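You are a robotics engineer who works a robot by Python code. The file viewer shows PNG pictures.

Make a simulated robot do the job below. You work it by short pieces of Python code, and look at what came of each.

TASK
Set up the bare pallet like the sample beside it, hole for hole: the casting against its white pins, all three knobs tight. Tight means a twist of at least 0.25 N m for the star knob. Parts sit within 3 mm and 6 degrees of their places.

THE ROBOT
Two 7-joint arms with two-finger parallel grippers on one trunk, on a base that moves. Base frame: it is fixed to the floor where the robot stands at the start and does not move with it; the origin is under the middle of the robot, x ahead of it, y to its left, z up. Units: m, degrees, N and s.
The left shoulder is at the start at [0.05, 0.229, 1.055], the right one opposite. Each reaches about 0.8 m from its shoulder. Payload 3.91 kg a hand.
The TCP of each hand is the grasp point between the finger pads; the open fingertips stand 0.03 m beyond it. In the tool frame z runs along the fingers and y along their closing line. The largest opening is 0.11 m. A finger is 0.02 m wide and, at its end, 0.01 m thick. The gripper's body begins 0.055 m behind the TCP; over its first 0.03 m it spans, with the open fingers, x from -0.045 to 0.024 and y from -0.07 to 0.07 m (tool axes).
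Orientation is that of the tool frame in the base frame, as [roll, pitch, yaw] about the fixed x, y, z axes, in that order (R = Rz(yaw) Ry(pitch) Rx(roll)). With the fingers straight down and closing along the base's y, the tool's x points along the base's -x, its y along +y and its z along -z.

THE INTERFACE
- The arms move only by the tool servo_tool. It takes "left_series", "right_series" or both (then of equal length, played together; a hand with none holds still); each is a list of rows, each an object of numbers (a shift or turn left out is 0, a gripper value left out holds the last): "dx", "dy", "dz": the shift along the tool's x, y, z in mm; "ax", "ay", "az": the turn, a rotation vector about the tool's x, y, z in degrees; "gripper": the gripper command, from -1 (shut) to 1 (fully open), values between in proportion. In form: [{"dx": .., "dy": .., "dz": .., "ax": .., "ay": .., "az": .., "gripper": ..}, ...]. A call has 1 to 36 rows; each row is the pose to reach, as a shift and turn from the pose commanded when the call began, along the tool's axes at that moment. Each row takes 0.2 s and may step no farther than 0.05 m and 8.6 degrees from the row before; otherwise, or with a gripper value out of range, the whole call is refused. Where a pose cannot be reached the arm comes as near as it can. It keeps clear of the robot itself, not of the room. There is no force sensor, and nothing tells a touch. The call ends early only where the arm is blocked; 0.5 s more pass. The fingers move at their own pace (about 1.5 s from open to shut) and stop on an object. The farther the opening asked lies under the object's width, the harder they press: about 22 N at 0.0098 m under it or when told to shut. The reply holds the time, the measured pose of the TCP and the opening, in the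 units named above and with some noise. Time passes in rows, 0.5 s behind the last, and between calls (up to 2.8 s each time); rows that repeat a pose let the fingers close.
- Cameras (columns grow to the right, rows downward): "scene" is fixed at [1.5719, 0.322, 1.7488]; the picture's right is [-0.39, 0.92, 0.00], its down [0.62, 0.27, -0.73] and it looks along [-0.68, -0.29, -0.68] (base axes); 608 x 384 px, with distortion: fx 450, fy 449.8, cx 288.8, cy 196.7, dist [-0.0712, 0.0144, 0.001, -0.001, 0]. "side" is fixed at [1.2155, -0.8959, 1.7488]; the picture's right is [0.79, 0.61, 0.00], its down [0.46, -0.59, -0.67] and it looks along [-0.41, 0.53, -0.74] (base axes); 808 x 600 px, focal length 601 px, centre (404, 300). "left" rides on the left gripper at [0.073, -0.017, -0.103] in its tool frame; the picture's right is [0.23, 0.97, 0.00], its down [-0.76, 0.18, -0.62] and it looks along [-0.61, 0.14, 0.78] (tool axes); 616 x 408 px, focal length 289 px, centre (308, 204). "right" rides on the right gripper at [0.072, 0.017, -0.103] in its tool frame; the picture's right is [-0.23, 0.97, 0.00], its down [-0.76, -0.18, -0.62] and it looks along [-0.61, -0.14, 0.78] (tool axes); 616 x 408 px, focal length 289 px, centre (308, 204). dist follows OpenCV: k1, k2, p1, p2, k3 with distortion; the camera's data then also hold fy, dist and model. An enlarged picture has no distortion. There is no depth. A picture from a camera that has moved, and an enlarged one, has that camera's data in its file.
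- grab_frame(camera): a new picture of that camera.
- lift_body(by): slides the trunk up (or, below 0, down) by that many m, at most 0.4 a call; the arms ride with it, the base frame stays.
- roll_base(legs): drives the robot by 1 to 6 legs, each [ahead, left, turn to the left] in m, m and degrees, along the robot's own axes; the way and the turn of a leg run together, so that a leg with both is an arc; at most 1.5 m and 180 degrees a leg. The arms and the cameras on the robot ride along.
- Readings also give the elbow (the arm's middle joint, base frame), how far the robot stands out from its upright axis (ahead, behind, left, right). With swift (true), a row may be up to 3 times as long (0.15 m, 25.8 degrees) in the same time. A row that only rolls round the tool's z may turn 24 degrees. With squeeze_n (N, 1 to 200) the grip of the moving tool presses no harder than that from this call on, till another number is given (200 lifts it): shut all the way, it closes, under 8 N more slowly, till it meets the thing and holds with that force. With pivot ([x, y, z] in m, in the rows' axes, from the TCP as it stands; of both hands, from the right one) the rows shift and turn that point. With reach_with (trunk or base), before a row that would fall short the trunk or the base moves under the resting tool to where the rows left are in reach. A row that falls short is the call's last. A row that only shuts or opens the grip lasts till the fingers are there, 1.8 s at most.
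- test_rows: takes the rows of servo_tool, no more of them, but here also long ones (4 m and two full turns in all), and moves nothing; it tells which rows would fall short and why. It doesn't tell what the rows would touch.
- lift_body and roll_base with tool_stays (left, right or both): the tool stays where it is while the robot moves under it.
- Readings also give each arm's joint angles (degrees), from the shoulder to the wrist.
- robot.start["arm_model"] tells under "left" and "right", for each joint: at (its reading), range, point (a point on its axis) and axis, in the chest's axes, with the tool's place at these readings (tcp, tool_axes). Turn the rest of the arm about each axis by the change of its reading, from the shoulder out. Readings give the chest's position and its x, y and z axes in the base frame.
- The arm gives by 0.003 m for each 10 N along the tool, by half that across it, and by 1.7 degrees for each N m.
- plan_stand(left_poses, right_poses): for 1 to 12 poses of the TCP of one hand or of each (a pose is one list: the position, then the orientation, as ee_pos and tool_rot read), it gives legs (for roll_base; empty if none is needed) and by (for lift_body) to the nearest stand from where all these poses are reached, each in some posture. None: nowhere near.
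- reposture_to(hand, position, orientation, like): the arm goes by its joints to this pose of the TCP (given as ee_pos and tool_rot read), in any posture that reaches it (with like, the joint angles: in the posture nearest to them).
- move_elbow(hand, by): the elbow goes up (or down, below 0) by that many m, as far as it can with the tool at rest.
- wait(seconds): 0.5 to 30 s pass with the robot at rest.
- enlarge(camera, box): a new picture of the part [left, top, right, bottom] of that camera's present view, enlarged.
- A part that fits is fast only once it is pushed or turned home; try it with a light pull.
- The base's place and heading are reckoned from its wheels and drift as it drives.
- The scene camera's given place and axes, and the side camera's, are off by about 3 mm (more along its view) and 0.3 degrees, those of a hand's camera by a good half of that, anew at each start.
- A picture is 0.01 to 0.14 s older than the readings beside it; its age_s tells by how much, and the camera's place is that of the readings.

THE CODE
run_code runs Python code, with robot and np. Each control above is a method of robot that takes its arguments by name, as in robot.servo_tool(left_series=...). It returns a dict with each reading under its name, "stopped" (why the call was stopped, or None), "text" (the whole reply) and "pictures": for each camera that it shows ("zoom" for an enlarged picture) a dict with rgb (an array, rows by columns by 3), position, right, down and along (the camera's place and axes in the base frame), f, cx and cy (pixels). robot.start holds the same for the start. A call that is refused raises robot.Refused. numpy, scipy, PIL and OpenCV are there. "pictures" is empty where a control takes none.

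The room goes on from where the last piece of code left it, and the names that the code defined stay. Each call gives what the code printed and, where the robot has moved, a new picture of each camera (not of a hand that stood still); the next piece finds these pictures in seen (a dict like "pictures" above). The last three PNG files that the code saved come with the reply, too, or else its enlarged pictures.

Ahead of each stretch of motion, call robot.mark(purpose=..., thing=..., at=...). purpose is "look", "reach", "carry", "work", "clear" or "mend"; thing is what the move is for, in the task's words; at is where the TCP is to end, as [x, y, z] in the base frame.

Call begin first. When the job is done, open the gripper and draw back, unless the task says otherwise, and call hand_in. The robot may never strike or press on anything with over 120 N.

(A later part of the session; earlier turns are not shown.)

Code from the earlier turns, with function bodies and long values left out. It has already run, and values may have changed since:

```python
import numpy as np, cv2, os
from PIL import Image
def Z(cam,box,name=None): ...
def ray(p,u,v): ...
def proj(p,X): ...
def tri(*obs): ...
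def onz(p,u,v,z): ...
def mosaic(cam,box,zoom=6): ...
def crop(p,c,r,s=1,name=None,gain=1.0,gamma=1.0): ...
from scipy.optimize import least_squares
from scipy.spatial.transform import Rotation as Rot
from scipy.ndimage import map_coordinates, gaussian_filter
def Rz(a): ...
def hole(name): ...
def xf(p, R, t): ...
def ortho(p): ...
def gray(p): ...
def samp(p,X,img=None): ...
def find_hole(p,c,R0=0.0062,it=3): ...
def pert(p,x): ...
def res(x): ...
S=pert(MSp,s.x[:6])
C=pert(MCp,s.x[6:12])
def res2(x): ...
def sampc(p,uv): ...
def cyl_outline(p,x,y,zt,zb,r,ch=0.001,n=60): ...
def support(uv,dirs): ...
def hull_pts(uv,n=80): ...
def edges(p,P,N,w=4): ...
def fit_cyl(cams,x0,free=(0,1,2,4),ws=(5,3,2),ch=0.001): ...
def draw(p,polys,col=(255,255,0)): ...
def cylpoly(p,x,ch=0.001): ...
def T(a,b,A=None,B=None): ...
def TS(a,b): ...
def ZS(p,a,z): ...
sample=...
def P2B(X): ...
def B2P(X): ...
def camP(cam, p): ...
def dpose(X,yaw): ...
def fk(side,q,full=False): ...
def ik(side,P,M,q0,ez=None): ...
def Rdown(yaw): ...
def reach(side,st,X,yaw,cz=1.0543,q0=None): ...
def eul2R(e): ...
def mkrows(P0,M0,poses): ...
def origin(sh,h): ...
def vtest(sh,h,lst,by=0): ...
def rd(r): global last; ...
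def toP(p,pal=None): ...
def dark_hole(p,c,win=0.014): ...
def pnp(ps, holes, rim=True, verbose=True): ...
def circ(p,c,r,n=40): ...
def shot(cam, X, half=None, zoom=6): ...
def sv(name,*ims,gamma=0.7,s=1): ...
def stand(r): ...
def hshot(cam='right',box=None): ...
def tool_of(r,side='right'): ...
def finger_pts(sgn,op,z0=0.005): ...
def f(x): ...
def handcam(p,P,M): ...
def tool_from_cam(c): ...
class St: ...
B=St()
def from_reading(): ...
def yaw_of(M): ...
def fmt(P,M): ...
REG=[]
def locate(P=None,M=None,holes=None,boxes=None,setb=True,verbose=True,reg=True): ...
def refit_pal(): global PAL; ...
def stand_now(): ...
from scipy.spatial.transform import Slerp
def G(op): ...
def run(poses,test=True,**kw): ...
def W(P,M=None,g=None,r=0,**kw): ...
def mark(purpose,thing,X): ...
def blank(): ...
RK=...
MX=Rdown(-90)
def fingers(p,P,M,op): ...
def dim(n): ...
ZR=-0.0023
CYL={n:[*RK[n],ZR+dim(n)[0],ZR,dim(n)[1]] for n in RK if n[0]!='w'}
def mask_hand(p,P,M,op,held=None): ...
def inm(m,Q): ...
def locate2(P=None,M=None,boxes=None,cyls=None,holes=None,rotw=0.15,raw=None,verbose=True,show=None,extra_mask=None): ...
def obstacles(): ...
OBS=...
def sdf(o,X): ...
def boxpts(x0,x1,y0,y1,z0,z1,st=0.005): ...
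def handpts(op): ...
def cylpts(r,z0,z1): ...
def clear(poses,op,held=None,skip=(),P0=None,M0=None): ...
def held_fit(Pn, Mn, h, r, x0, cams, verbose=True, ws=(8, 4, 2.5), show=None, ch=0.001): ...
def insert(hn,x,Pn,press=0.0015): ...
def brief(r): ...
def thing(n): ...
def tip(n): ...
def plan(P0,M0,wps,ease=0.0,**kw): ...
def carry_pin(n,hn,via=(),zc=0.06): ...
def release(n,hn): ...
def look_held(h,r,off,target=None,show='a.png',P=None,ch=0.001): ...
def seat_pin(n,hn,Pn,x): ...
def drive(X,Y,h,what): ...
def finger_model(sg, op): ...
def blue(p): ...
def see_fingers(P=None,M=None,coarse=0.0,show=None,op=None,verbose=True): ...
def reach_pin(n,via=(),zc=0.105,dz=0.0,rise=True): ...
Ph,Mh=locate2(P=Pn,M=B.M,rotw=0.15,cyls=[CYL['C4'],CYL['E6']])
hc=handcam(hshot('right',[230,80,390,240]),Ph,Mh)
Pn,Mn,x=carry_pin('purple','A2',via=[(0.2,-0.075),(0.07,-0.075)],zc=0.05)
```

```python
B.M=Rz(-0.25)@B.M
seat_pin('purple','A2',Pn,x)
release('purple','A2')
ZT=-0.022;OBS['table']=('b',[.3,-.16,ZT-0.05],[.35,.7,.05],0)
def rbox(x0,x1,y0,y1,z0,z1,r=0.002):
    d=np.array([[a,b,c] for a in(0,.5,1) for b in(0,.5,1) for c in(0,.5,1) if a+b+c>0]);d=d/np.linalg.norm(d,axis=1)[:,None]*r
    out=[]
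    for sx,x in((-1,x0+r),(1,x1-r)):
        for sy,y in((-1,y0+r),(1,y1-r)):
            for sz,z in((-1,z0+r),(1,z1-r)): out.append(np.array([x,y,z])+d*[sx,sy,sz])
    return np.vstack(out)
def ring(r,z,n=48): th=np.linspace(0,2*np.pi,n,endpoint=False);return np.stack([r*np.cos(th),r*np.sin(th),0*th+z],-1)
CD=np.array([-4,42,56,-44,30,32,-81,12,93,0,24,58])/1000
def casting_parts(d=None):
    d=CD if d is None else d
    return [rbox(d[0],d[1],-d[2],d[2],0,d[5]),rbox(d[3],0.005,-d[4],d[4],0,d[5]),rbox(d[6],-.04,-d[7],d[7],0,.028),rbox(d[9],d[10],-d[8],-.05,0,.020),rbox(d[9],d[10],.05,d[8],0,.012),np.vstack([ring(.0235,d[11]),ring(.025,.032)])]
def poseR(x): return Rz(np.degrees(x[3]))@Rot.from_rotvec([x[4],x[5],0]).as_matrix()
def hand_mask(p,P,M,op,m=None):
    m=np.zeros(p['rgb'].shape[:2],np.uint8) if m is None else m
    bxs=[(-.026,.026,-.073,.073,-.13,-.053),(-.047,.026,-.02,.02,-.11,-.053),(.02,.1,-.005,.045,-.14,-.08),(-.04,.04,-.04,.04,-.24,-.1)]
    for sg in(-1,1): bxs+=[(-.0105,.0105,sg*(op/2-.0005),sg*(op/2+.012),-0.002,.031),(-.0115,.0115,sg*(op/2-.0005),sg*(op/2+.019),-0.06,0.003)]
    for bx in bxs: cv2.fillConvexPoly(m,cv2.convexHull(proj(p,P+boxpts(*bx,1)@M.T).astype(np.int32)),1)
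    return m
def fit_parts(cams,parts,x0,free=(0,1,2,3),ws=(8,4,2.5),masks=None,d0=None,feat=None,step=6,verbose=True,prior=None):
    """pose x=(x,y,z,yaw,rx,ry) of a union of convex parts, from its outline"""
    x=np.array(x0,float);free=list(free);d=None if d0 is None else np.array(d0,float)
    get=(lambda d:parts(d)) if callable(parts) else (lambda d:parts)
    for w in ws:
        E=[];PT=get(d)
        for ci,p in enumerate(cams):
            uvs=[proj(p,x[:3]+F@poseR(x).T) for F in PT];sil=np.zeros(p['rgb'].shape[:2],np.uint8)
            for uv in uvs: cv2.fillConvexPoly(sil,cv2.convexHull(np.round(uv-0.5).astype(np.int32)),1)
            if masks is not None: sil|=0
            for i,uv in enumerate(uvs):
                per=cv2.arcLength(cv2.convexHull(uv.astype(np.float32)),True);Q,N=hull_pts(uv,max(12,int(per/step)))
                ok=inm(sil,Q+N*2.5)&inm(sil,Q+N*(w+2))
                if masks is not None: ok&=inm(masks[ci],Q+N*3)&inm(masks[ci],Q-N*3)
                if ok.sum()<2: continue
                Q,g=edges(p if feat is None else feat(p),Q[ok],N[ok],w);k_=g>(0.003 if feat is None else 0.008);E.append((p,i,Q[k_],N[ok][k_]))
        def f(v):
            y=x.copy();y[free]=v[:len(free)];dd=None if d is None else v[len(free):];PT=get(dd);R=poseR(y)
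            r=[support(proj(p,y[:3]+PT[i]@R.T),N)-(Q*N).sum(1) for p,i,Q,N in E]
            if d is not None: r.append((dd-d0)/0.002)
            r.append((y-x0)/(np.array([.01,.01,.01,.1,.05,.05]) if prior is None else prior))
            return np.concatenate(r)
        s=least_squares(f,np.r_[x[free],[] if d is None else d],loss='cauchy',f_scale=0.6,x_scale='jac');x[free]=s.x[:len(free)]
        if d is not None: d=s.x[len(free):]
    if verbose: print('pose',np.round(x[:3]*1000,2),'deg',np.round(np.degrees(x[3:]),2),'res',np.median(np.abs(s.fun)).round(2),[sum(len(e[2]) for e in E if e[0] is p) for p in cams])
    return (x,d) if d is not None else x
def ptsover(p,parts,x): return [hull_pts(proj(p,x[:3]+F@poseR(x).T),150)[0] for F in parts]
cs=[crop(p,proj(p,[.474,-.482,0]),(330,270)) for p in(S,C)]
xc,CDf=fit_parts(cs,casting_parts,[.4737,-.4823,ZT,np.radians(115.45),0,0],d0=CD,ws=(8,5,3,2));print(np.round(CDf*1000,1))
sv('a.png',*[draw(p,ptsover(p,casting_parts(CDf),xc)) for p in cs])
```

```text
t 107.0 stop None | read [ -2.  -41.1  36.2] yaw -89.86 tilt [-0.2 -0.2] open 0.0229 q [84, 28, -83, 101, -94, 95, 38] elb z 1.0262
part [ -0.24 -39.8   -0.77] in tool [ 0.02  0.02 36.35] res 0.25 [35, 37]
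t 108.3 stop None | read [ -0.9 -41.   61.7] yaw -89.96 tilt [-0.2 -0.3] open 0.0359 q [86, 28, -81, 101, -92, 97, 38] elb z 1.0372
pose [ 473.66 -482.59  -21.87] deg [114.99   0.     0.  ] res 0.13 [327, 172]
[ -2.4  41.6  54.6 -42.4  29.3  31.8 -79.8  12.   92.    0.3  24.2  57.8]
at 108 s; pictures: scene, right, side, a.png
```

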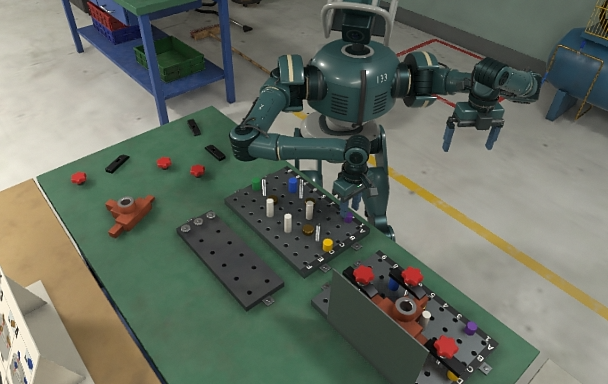

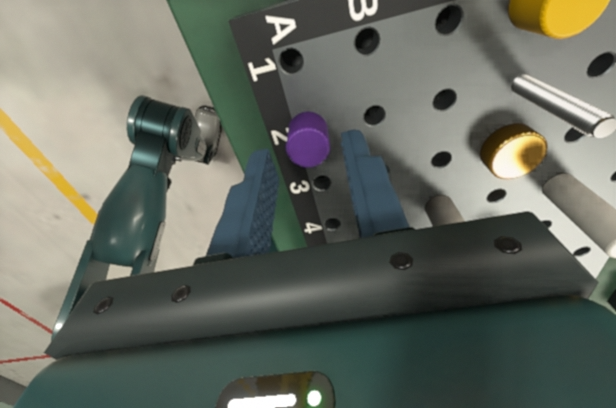

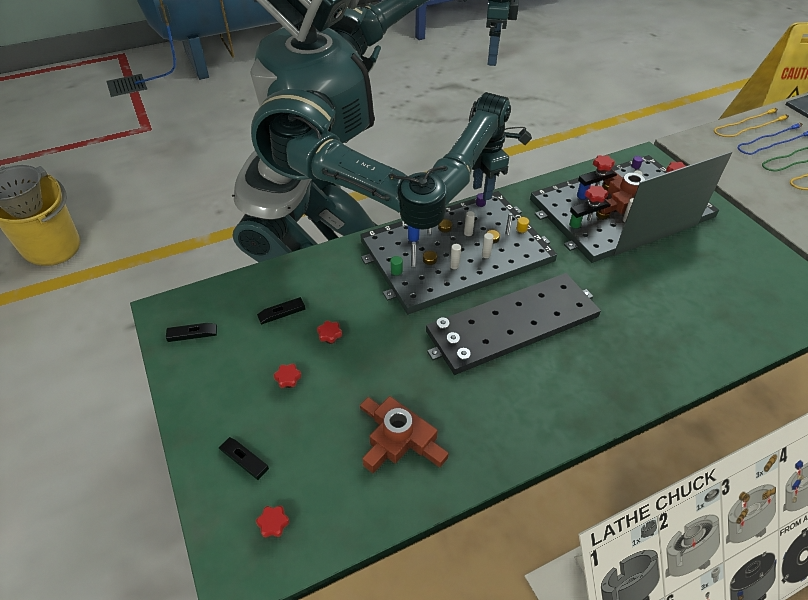

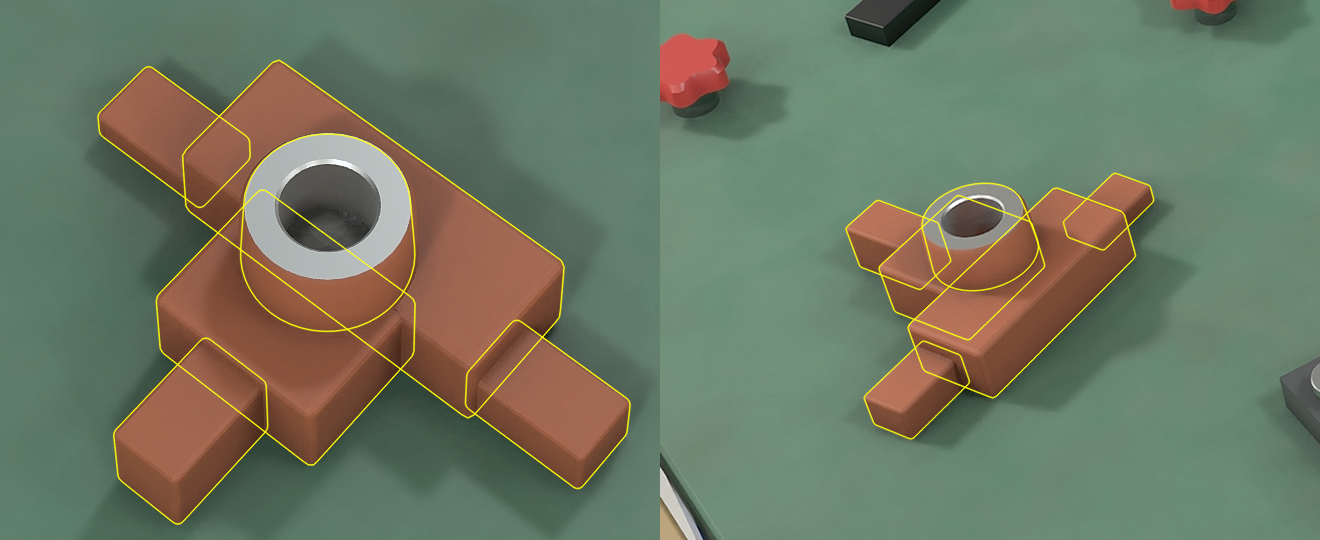

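```python
CD=CDf.copy();CP=casting_parts()
MC_=Rdown(-75);tg=np.r_[xc[:2],ZT+0.066]
ps=plan(B.P,B.M,[W([*B.P[:2],0.115],g=G(0.066),r=0.04),W([*xc[:2],0.115],MC_,r=0.05),W(tg+[0,0,0.002])],v0=0.02,v1=0.004,ease=0.001)
assert clear(ps,0.066,skip=('casting',))>0.004
mark('reach','casting',tg);run(ps)
Pf=see_fingers(show='a.png',coarse=0.004);REG.append((tool_of(last),(Pf,B.M)))
```

```text
clearance [('A2', 26.8), ('E6', 27.3), ('E4', 27.4), ('C4', 27.5)]
t 112.5 stop None | read [ 472.9 -483.    46.7] yaw -74.66 tilt [-0.07 -0.12] open 0.0661 q [78, 82, -73, 49, -95, 93, -84] elb z 1.0472
fingers [ 472.07 -483.5    47.78] d [-1.6  -0.91  1.78] op 68.3 res 0.28 [27, 35, 39]
at 113 s; pictures: scene, right, side, a.png
```

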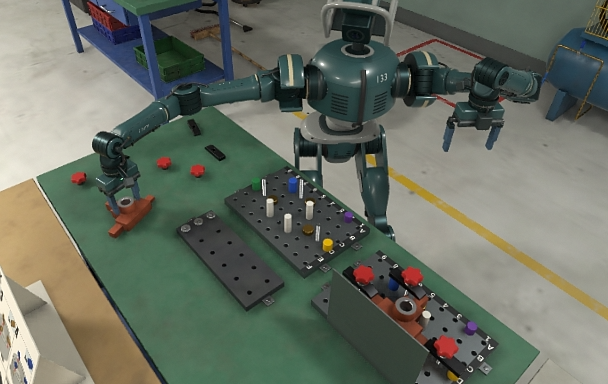

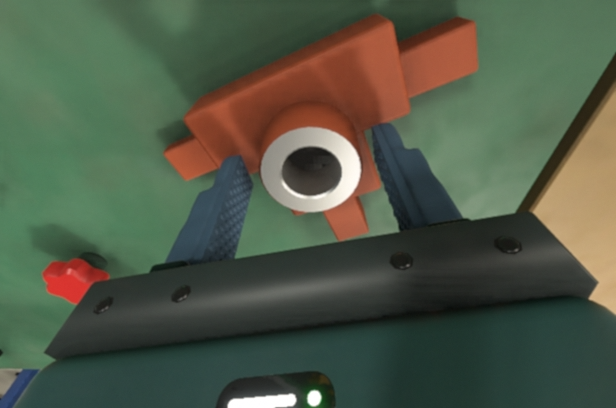

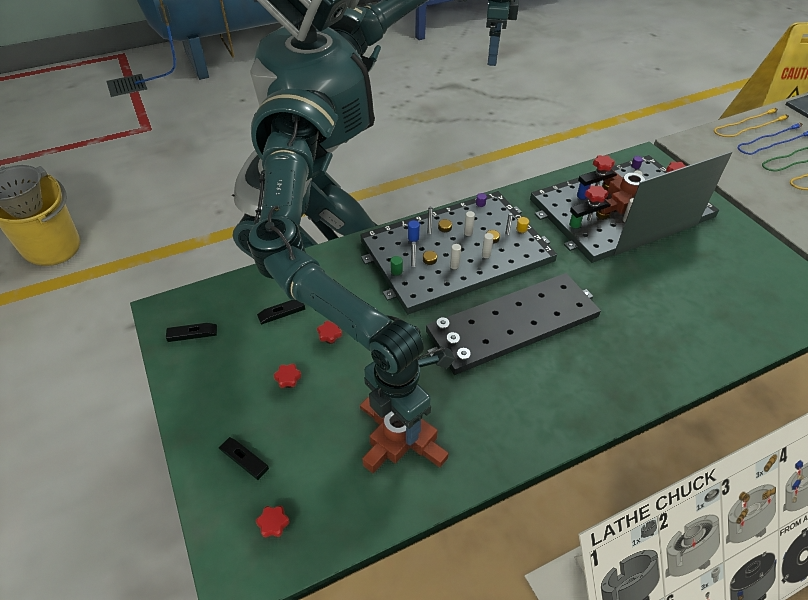

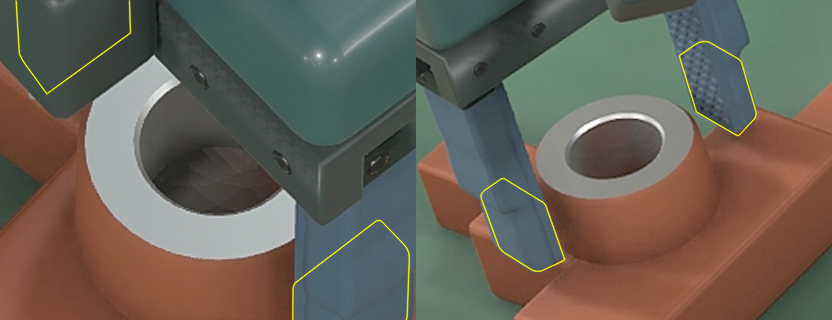

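```python
B.P=Pf.copy()
run([(tg,B.M,G(0.056)),(tg,B.M,-1)],test=False)
print(last['right_opening'])
OBS.pop('casting')
def in_tool(x,P,M): return M.T@(x[:3]-P),M.T@poseR(x)
def from_tool(rel,P,M):
    R=M@rel[1];yaw=np.arctan2(R[1,0],R[0,0]);rv=Rot.from_matrix(Rz(-np.degrees(yaw))@R).as_rotvec()
    return np.r_[P+M@rel[0],yaw,rv[:2]]
rel=in_tool(xc,B.P,B.M)
mark('carry','casting',[0.108,-0.16,0.08])
run(plan(B.P,B.M,[W(B.P+[0,0,0.04],g=-1,v=0.012)],v0=0.004,v1=0.004,ease=0.001),test=False)
def look_parts(parts,rel,show='a.png',free=(0,1,2,3,4,5),zoom=5,hand=False,ws=(8,4,2.5),half=(280,200),occ=(),s=1,P=None):
    P=B.P if P is None else P
    x0=from_tool(rel,P,B.M);c=x0[:3]+poseR(x0)@np.vstack(parts).mean(0)
    cams=[shot(cm,c,zoom=zoom) for cm in('side','scene')];masks=[hand_mask(p,P,B.M,last['right_opening']) for p in cams]
    for p,m in zip(cams,masks):
        for o in occ: cv2.fillConvexPoly(m,cv2.convexHull(proj(p,o).astype(np.int32)),1)
    x=fit_parts(cams,parts,x0,free=free,masks=masks,ws=ws)
    if show: sv(show,*[draw(q,ptsover(q,parts,x)) for q in(crop(p,proj(p,c),half,s,gamma=0.7) for p in cams)],gamma=1)
    B.fx=cams;return x
x=look_parts(CP,rel);Pf=see_fingers()
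print(in_tool(x,Pf,B.M)[0]*1000,rel[0]*1000)
```

```text
t 113.6 stop None | read [ 473.6 -479.5   42.9] yaw -74.66 tilt [-0.17 -0.15] open 0.0508 q [77, 82, -73, 48, -94, 92, -84] elb z 1.0456
0.0508
t 115.5 stop None | read [ 474.3 -480.2   83. ] yaw -74.66 tilt [-0.17 -0.15] open 0.0508 q [83, 81, -70, 47, -100, 99, -85] elb z 1.0525
pose [ 474.46 -481.76   16.81] deg [114.9    0.03  -0.21] res 0.12 [207, 114]
fingers [ 474.02 -481.82   82.44] d [ 0.36  0.77 -1.56] op 53.1 res 0.12 [21, 29, 36]
[-0.0536  0.4353 65.6298] [ 0.     0.    65.866]
at 116 s; pictures: scene, right, side, a.png
```

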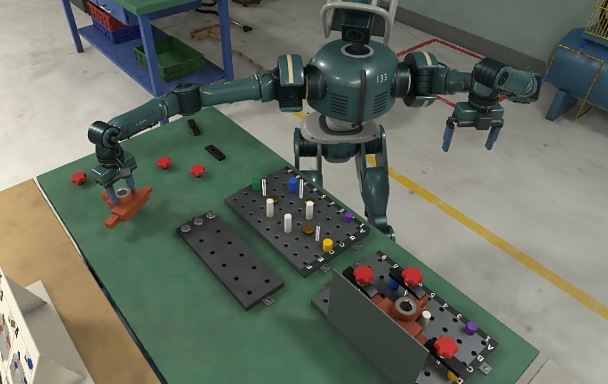

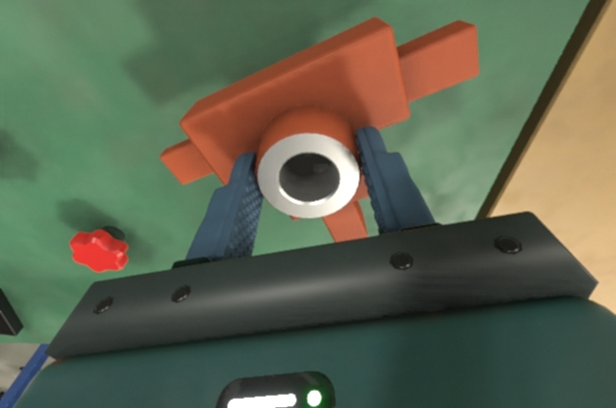

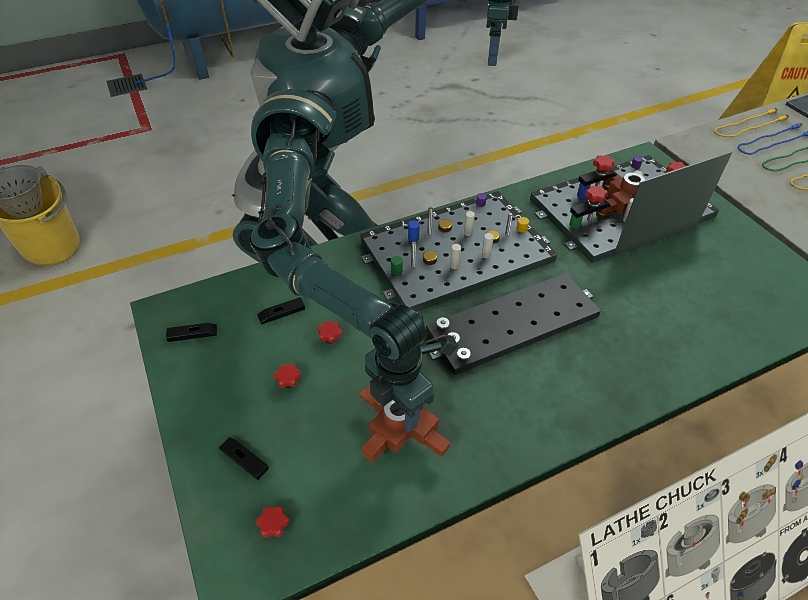

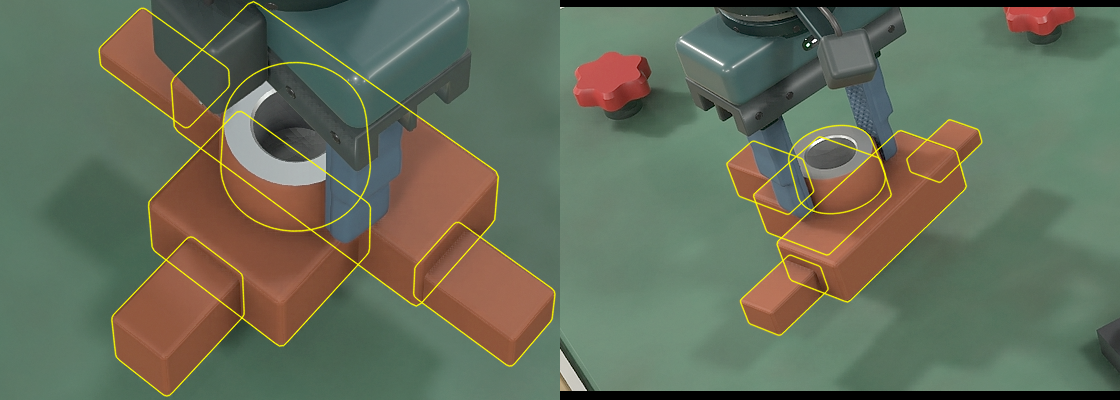

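```python
B.P=x[:3]-B.M@rel[0];rel=in_tool(x,B.P,B.M)
MF=Rz(-np.degrees(x[3]))@B.M
hov=np.array([0.1035,-0.1645,0.019])-MF@rel[0]
ps=plan(B.P,B.M,[W([0.42,-0.43,0.135],Rz(-15)@B.M,g=-1,r=0.05),W([0.14,-0.19,0.152],MF,r=0.03),W([*hov[:2],0.150],r=0.015),W(hov,v=0.02)],v0=0.01,v1=0.004,ease=0.001,vmax=0.036,acc=0.01)
cpts=np.vstack([boxpts(-.0024,.0416,-.0546,.0546,0,.032,.006),boxpts(-.0424,0,-.0293,.0293,0,.032,.006),boxpts(-.08,-.04,-.012,.012,0,.028,.006),boxpts(0,.024,-.092,.092,0,.012,.006)])
held=rel[0]+cpts@rel[1].T
print(len(ps));assert clear(ps,0.051,held)>0.004
run(ps)
occ=[np.r_[hole(h)]+np.vstack([ring(.0105,0),ring(.0105,.058)]) for h in('E4','E6')]
x=look_parts(CP,rel,occ=occ,s=1.3)
```

```text
22
clearance [('E6', 4.9), ('B5', 5.0), ('E4', 5.0), ('C4', 5.2)]
t 120.4 stop None | read [  98.7 -164.2  105.8] yaw 171.04 tilt [0.59 2.44] open 0.0497 q [92, 58, -80, 118, -85, 98, 125] elb z 1.0618
pose [ 100.84 -165.66   17.47] deg [ 0.25 -0.08  0.27] res 0.9 [52, 48]
at 120 s; pictures: scene, right, left, side, a.png
```

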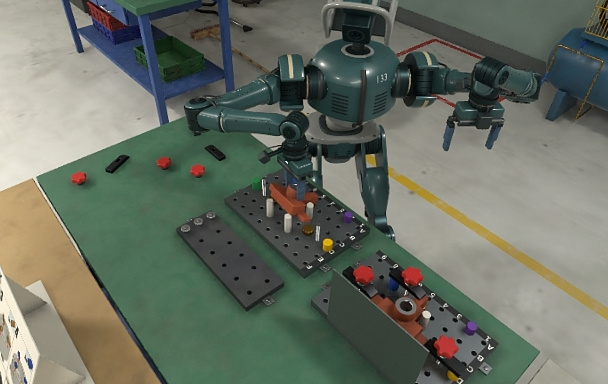

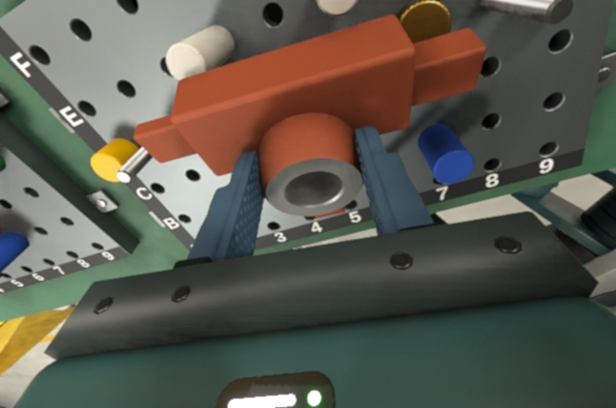

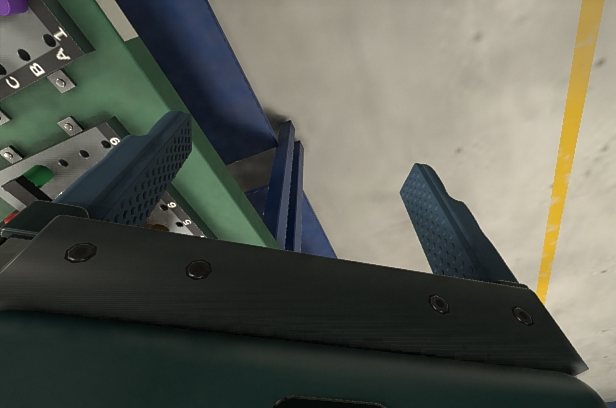

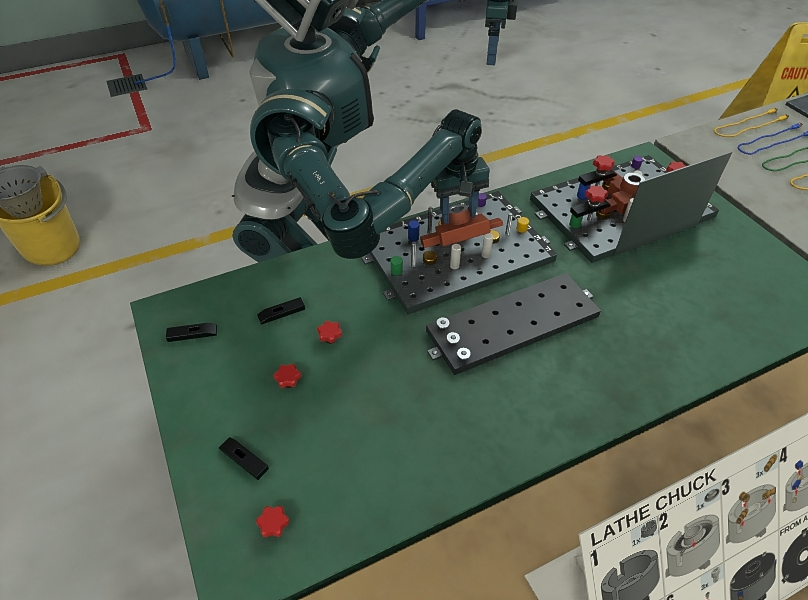

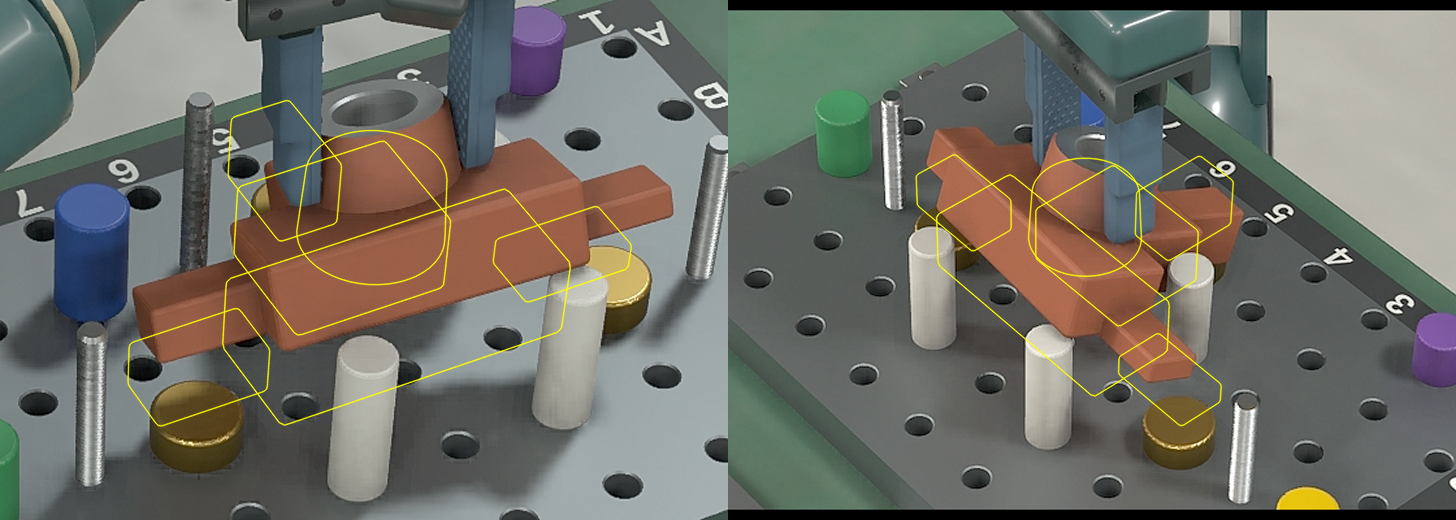

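```python
Pr,Mr=from_reading();Pf=see_fingers(P=Pr,M=Mr,coarse=0.005,show='b.png')
cams=[shot(cm,[0.108,-0.16,0.05],zoom=5) for cm in('side','scene')]
masks=[hand_mask(p,Pf,Mr,last['right_opening']) for p in cams]
def orange(p):
    if 'or' not in p:
        a=p['rgb'].astype(np.float32)+1;m=(a[...,0]/a[...,1]>1.45)&(a[...,1]/a[...,2]<2.0)&(a[...,1]/a[...,2]>1.0)&(a[...,0]>25)
        q={k_:p[k_] for k_ in('position','right','down','along','f','cx','cy')};q['rgb']=np.repeat((gaussian_filter(m.astype(np.float32),0.7)*255).astype(np.uint8)[...,None],3,2);p['or']=q
    return p['or']
def score(x):
    s=0
    for p,m in zip(cams,masks):
        sil=np.zeros(p['rgb'].shape[:2],np.uint8)
        for F in CP: cv2.fillConvexPoly(sil,cv2.convexHull(proj(p,x[:3]+F@poseR(x).T).astype(np.int32)),1)
        o=orange(p)['rgb'][...,0]>128;s+=((sil>0)^o)[m==0].sum()
    return s
from scipy.optimize import minimize
sc=np.array([.001]*3+[.02]*3);best=None
for t in(-0.3,-0.5):
    R=Rot.from_rotvec([0,t,0]).as_matrix();x0=np.r_[Pf+[0,0,-0.03]-R@[0,0,0.036],0,0,t]
    r_=minimize(lambda v:score(x0+v*sc),np.zeros(6),method='Powell',options=dict(xtol=0.1,ftol=1e-3))
    if best is None or r_.fun<best[0]: best=(r_.fun,x0+r_.x*sc)
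x=fit_parts(cams,CP,best[1],free=range(6),masks=masks,ws=(6,3,2))
sv('a.png',*[draw(q,ptsover(q,CP,x)) for q in(crop(p,proj(p,[0.108,-0.16,0.05]),(280,200),1.3,gamma=0.7) for p in cams)],gamma=1)
X=x[:3]+cpts@poseR(x).T
print(sorted([(round(float(sdf(o,X).min())*1000,1),n) for n,o in obstacles().items()])[:6])
print('boss axis at finger tips, in tool',Mr.T@(x[:3]+poseR(x)@[0,0,0.036]-Pf)*1000)
for h in('E4','E6','C4'): print(h,np.round(fit_cyl(cams,CYL[h],free=(0,1,2))[0]*1000,1))
```

```text
fingers [  99.86 -163.43  106.09] d [1.12 0.79 0.32] op 51.6 res 0.38 [40, 36, 44, 34]
pose [ 110.99 -160.9    41.58] deg [ -8.32   4.94 -20.17] res 0.22 [141, 106]
[(-3.4, 'C4'), (-0.7, 'B5'), (0.2, 'E4'), (4.7, 'E6'), (13.0, 'pallet'), (17.7, 'sB6')]
boss axis at finger tips, in tool [-1.8638  0.2871 30.8568]
E4 [ 159.8 -120.2   57.5   -0.3   10. ]
E6 [ 160.4 -199.8   58.    -0.3   10. ]
C4 [  81.  -118.3   58.1   -0.3   10. ]
at 120 s; pictures: b.png, a.png
```

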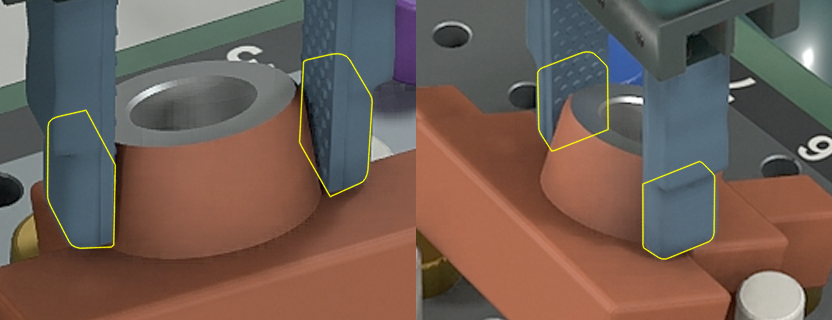

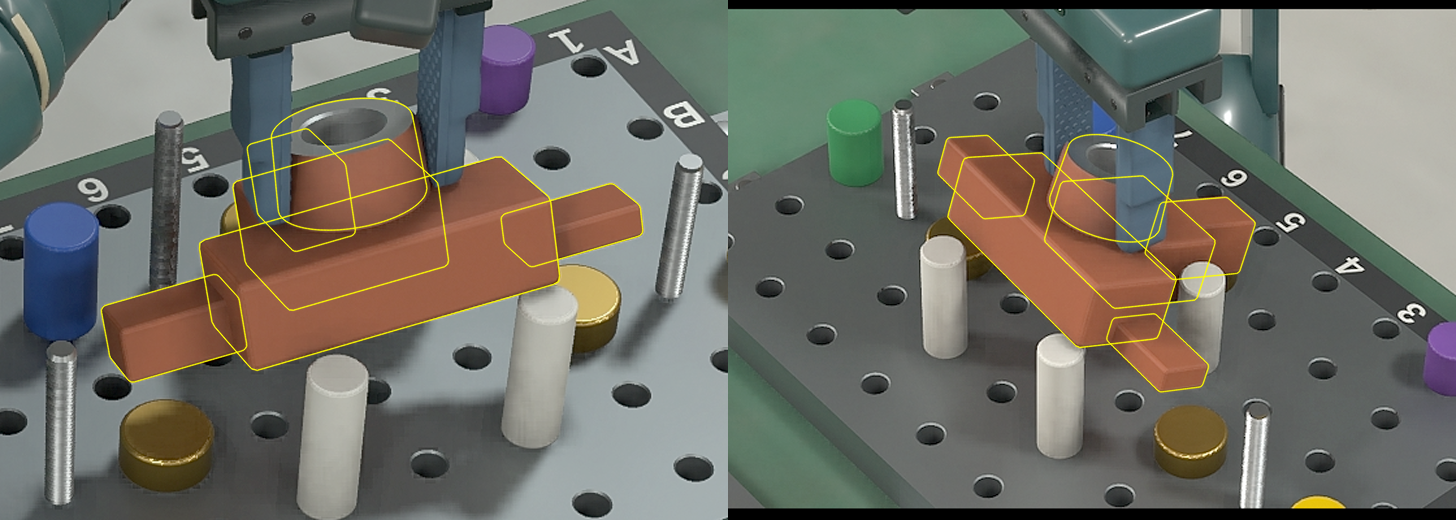

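```python
mark('mend','casting',[0.101,-0.166,0.145])
ps=plan(B.P,B.M,[W([0.1015,-0.1655,0.106],g=-1,v=0.008),W([0.1005,-0.1665,0.146],v=0.008)],v0=0.006,v1=0.003,ease=0.001)
run(ps,test=False)
Pf=see_fingers(coarse=0.004)
def find_casting(Pf,tilts=(0,-0.35),show='a.png'):
    global cams,masks
    cams=[shot(cm,Pf-[0,0,0.055],zoom=5) for cm in('side','scene')];masks=[hand_mask(p,Pf,B.M,last['right_opening']) for p in cams];best=None
    for t in tilts:
        R=Rot.from_rotvec([0,t,0]).as_matrix();x0=np.r_[Pf+[0,0,-0.03]-R@[0,0,0.036],-0.05,0,t]
        r_=minimize(lambda v:score(x0+v*sc),np.zeros(6),method='Powell',options=dict(xtol=0.1,ftol=1e-3))
        if best is None or r_.fun<best[0]: best=(r_.fun,x0+r_.x*sc)
    x=fit_parts(cams,CP,best[1],free=range(6),masks=masks,ws=(6,3,2))
    sv(show,*[draw(q,ptsover(q,CP,x)) for q in(crop(p,proj(p,Pf-[0,0,0.065]),(280,200),1.2,gamma=0.7) for p in cams)],gamma=1)
    return x
x=find_casting(Pf)
print('boss axis at finger tips, in tool',B.M.T@(x[:3]+poseR(x)@[0,0,0.036]-Pf)*1000)
```

```text
t 122.9 stop None | read [ 100.  -165.2  146.7] yaw 170.24 tilt [-0.13 -0.18] open 0.049 q [96, 56, -77, 115, -78, 105, 126] elb z 1.0765
fingers [ 101.59 -164.98  147.38] d [1.09 1.52 1.38] op 51.0 res 0.37 [41, 35, 44, 36]
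pose [ 113.37 -167.74   81.67] deg [ -9.21  -0.73 -22.53] res 0.2 [144, 111]
boss axis at finger tips, in tool [-1.7145  0.4147 32.4572]
at 123 s; pictures: scene, right, left, side, a.png
```

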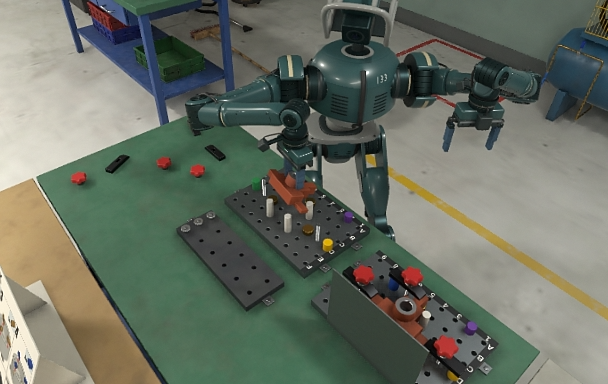

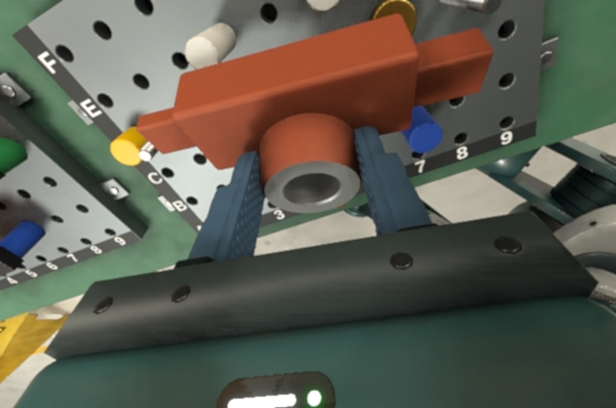

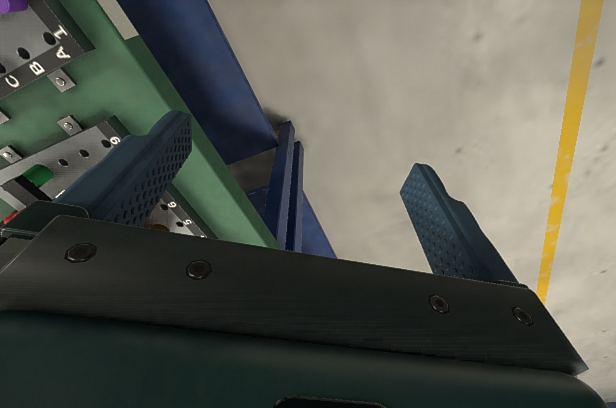

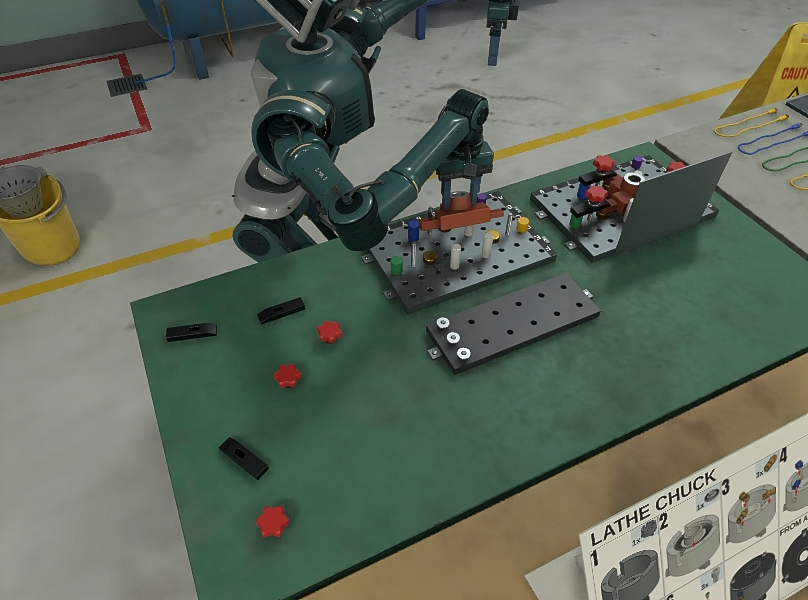

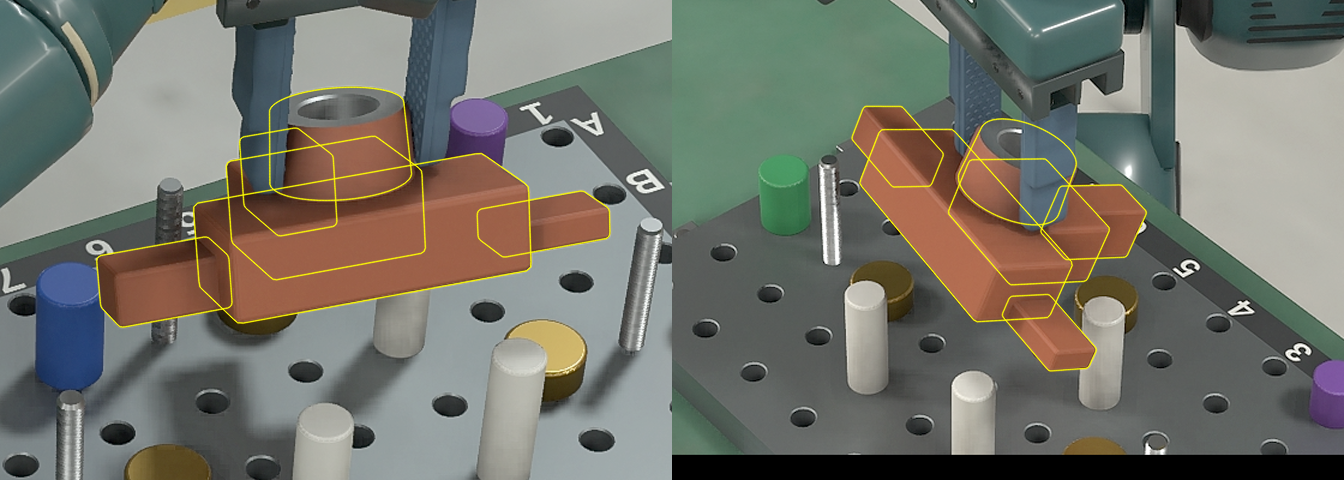

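```python
def lagged(poses,P0,M0,tau=0.2):
    # the rows as a slow follower would trace them
    seq=[(P0,M0)]+[p[:2] for p in poses]+[poses[-1][:2]]*4;out=[];P=P0.copy();R=Rot.from_matrix(M0)
    for (a,A),(b,Bm) in zip(seq[:-1],seq[1:]):
        sl=Slerp([0,1],Rot.from_matrix([A,Bm]))
        for t in(.25,.5,.75,1):
            kk=1-np.exp(-0.05/tau);P=P+(a+(b-a)*t-P)*kk;R=R*Rot.from_rotvec((R.inv()*sl(t)).as_rotvec()*kk);out.append((P.copy(),R.as_matrix()))
    return out
def clear2(ps,op,held=None,skip=(),start=0):
    a=clear(ps[start:],op,held,skip,P0=B.P if start==0 else ps[start-1][0],M0=B.M if start==0 else ps[start-1][1])
    L=lagged(ps,B.P,B.M);j=0 if start==0 else 4*start+4
    b=clear(L[j+1:],op,held,skip,P0=L[j][0],M0=L[j][1]);return min(a,b)
# what a lagging arm would have done on the earlier path
_P,_M=B.P,B.M
B.P,B.M=np.array([.4745,-.4818,.0827]),Rdown(-75)
old=plan(B.P,B.M,[W([0.42,-0.43,0.135],Rz(-15)@B.M,g=-1,r=0.05),W([0.14,-0.19,0.152],MF,r=0.03),W([*hov[:2],0.150],r=0.015),W(hov,v=0.02)],v0=0.01,v1=0.004,ease=0.001,vmax=0.036,acc=0.01)
clear2(old,0.051,held)
B.P,B.M=Pf.copy(),_M
rel=in_tool(x,B.P,B.M);held=rel[0]+cpts@rel[1].T
ML=poseR(x).T@B.M
tgt=np.array([0.1025,-0.1655,0.07])-ML@rel[0]
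ps=plan(B.P,B.M,[W(tgt,ML,g=-1)],v0=0.004,v1=0.003,rot=4.0);ps.append(ps[-1])
print(len(ps));assert clear2(ps,0.049,held)>0.002
mark('mend','casting',tgt);run(ps)
x=look_parts(CP,rel,occ=occ,s=1.2,ws=(12,6,3,2))
```

```text
clearance [('E6', 4.9), ('B5', 5.0), ('E4', 5.0), ('C4', 5.2)]
clearance [('E6', 2.0), ('E4', 2.1), ('B5', 5.1), ('C4', 5.2)]
8
clearance [('C4', 8.0), ('E6', 13.7), ('E4', 13.8), ('sB6', 15.8)]
clearance [('C4', 7.8), ('E6', 13.7), ('E4', 13.8), ('sB6', 15.8)]
t 124.9 stop None | read [ 113.8 -165.2  133.9] yaw 179.64 tilt [-22.01   0.74] open 0.0 q [88, 61, -74, 104, -65, 99, 104] elb z 1.0552
pose [ 106.31 -167.5    71.56] deg [-1.51 -1.56 -7.4 ] res 0.62 [42, 51]
at 125 s; pictures: scene, right, side, a.png
```

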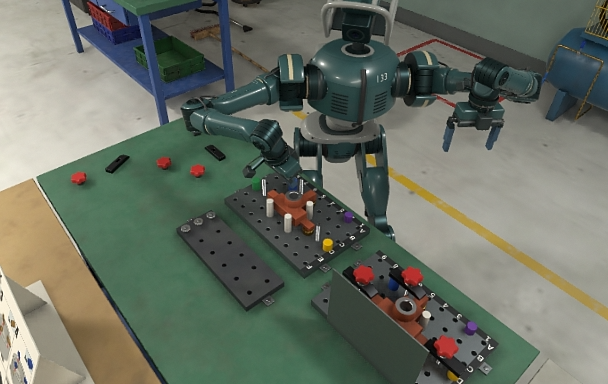

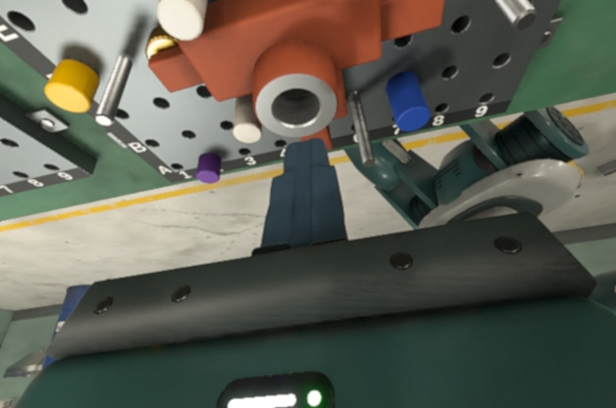

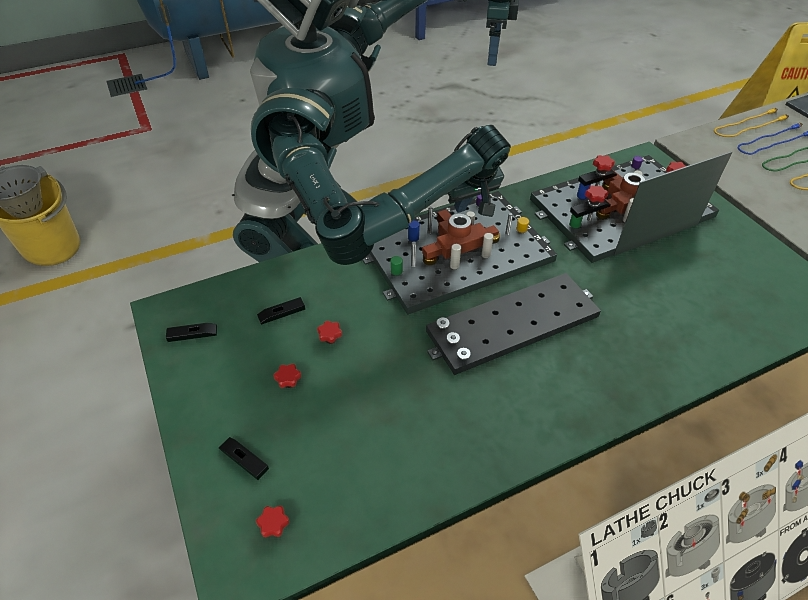

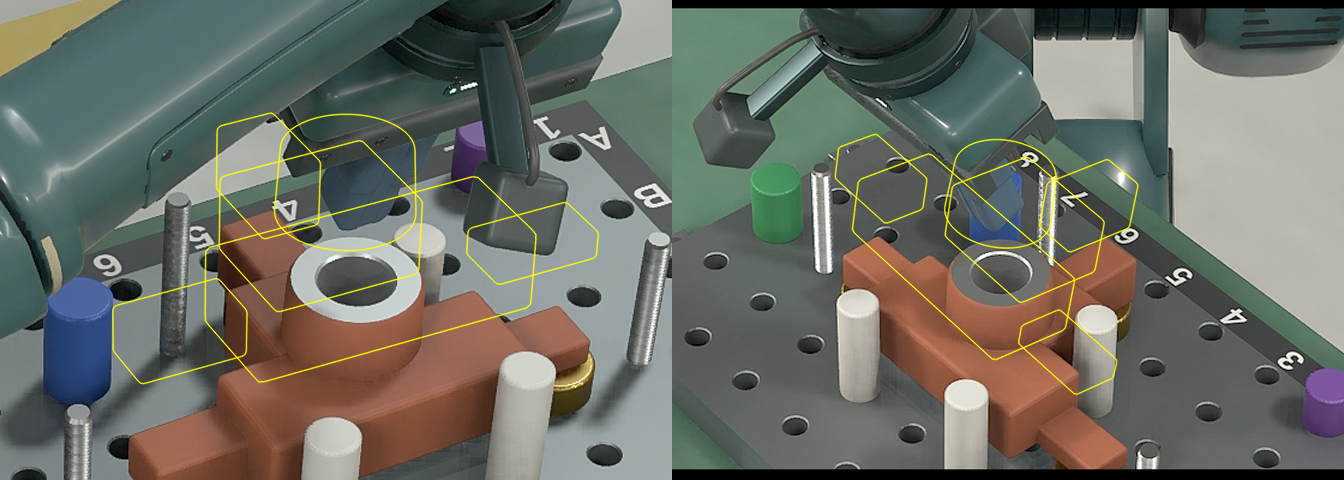

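```python
Pr,Mr=from_reading()
cams=[shot(cm,[0.108,-0.16,0.04],zoom=5) for cm in('side','scene')]
masks=[hand_mask(p,Pr,Mr,0.0) for p in cams]
for p,m in zip(cams,masks):
    for o in occ: cv2.fillConvexPoly(m,cv2.convexHull(proj(p,o).astype(np.int32)),1)
x0=np.array([0.103,-0.165,0.014,0,0,0])
r_=minimize(lambda v:score(x0+np.r_[v[:2],0,v[2],0,0]*sc),np.zeros(3),method='Powell',options=dict(xtol=0.1,ftol=1e-3))
x=fit_parts(cams,CP,x0+np.r_[r_.x[:2],0,r_.x[2],0,0]*sc,free=range(6),masks=masks,ws=(6,3,2))
PINS={h:CYL[h] for h in sample}
sv('a.png',*[draw(q,ptsover(q,CP,x)+[cylpoly(q,c) for c in PINS.values()]) for q in(crop(p,proj(p,[0.108,-0.16,0.04]),(320,200),1.3,gamma=0.7) for p in cams)],gamma=1)
X=x[:3]+cpts@poseR(x).T
print(sorted([(round(float(sdf(o,X).min())*1000,1),n) for n,o in obstacles().items()])[:8])
```

```text
pose [ 104.5  -160.97   14.07] deg [ 0.75  0.09 -0.13] res 0.28 [137, 112]
[(0.2, 'B5'), (0.2, 'D7'), (0.5, 'D3'), (2.0, 'C4'), (3.7, 'E6'), (4.6, 'E4'), (13.9, 'pallet'), (19.2, 'sB6')]
at 125 s; pictures: a.png
```

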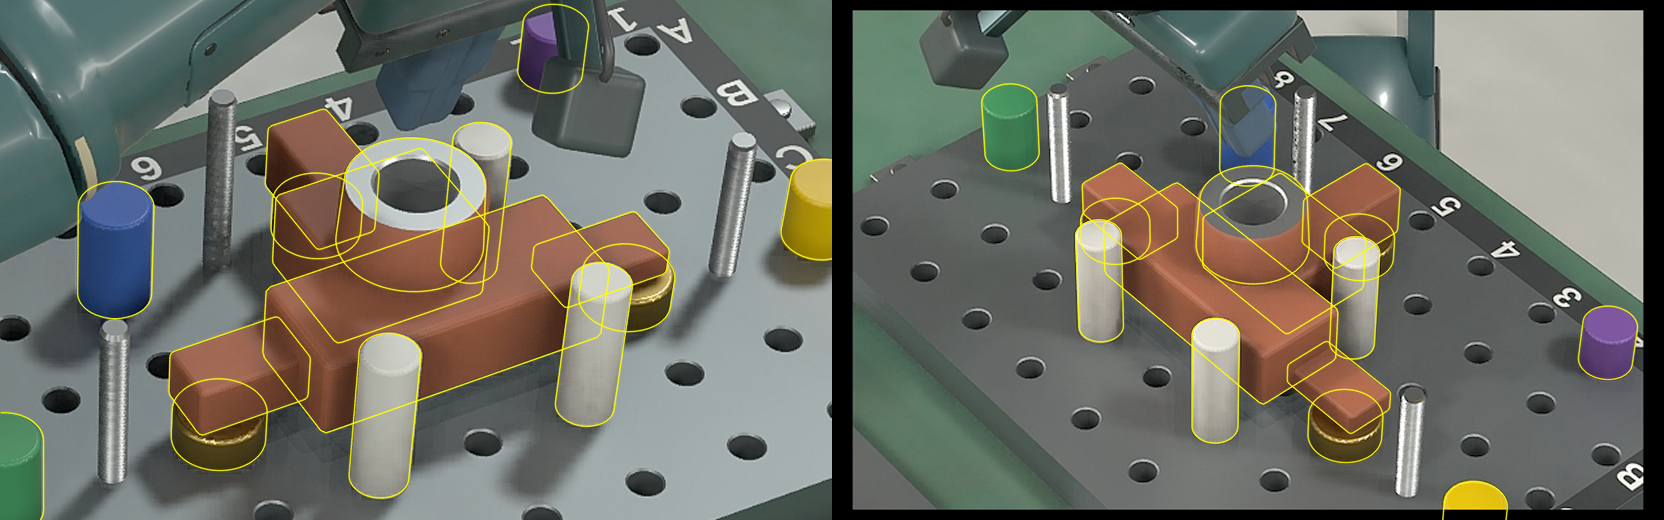

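```python
xk=x.copy();MF=Rdown(-190);tg=np.r_[xk[:2],0.081]
ps=plan(B.P,B.M,[W([*xk[:2],0.122],MF,g=G(0.064),r=0.005),W(tg+[0,0,0.002],v=0.014)],v0=0.006,v1=0.004,ease=0.001,rot=5)
print(len(ps));assert clear2(ps,0.064)>0.004
mark('mend','casting',tg);run(ps)
Pf=see_fingers(coarse=0.003);B.P=Pf.copy();assert np.abs(Pf-tg).max()<0.005
run([(tg,B.M,G(0.056)),(tg,B.M,-1)],test=False)
rel=in_tool(xk,B.P,B.M)
x=look_parts(CP,rel,occ=occ,show=None,free=(0,1,2,3))
mark('work','casting',[0.1084,-0.1594,0.081])
d=np.array([0.1084+0.0008,-0.1593+0.0007,0])-[x[0],x[1],0];M2=Rz(-np.degrees(x[3]))@B.M;print(d)
rel=in_tool(x,B.P,B.M)
ps=[(B.P+d*t,M2,-1) for t in(0.35,0.7,0.92,1)]
run(ps,test=False)
x=look_parts(CP,rel,occ=occ,show='a.png',free=(0,1,2,3),s=1.2)
for h in('E4','E6','C4'): print(h,np.round(fit_cyl(B.fx,CYL[h],free=(0,1,2))[0]*1000,1))
Image.fromarray(hshot('right',[130,0,430,199])['rgb']).save('b.png')
```

```text
9
clearance [('C4', 11.3), ('E4', 28.2), ('sB6', 41.0), ('E6', 41.5)]
clearance [('C4', 11.3), ('E4', 28.2), ('sB6', 41.1), ('E6', 41.5)]
t 127.1 stop None | read [ 101.4 -161.2   81.9] yaw 170.14 tilt [-0.03 -0.2 ] open 0.0643 q [88, 57, -81, 117, -87, 98, 125] elb z 1.0531
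fingers [ 103.23 -161.51   81.55] d [-1.26 -0.55 -1.45] op 66.3 res 0.34 [39, 37, 41, 36]
t 128.2 stop None | read [ 103.  -160.9   81.3] yaw 170.24 tilt [-0.12 -0.08] open 0.0508 q [88, 57, -80, 117, -87, 98, 125] elb z 1.0537
pose [ 104.54 -161.42   14.02] deg [ 0.69  0.09 -0.13] res 0.29 [121, 88]
[0.0047 0.0028 0.    ]
t 129.2 stop None | read [ 106.  -158.4   80.7] yaw 169.84 tilt [-0.21 -0.06] open 0.0508 q [88, 57, -80, 116, -87, 98, 125] elb z 1.052
pose [ 107.95 -159.36   13.96] deg [ 0.01  0.09 -0.13] res 0.26 [120, 84]
E4 [ 159.8 -120.    57.9   -0.3   10. ]
E6 [ 160.4 -199.8   58.    -0.3   10. ]
C4 [  80.7 -119.3   58.2   -0.3   10. ]
at 129 s; pictures: scene, right, side, a.png, b.png
```

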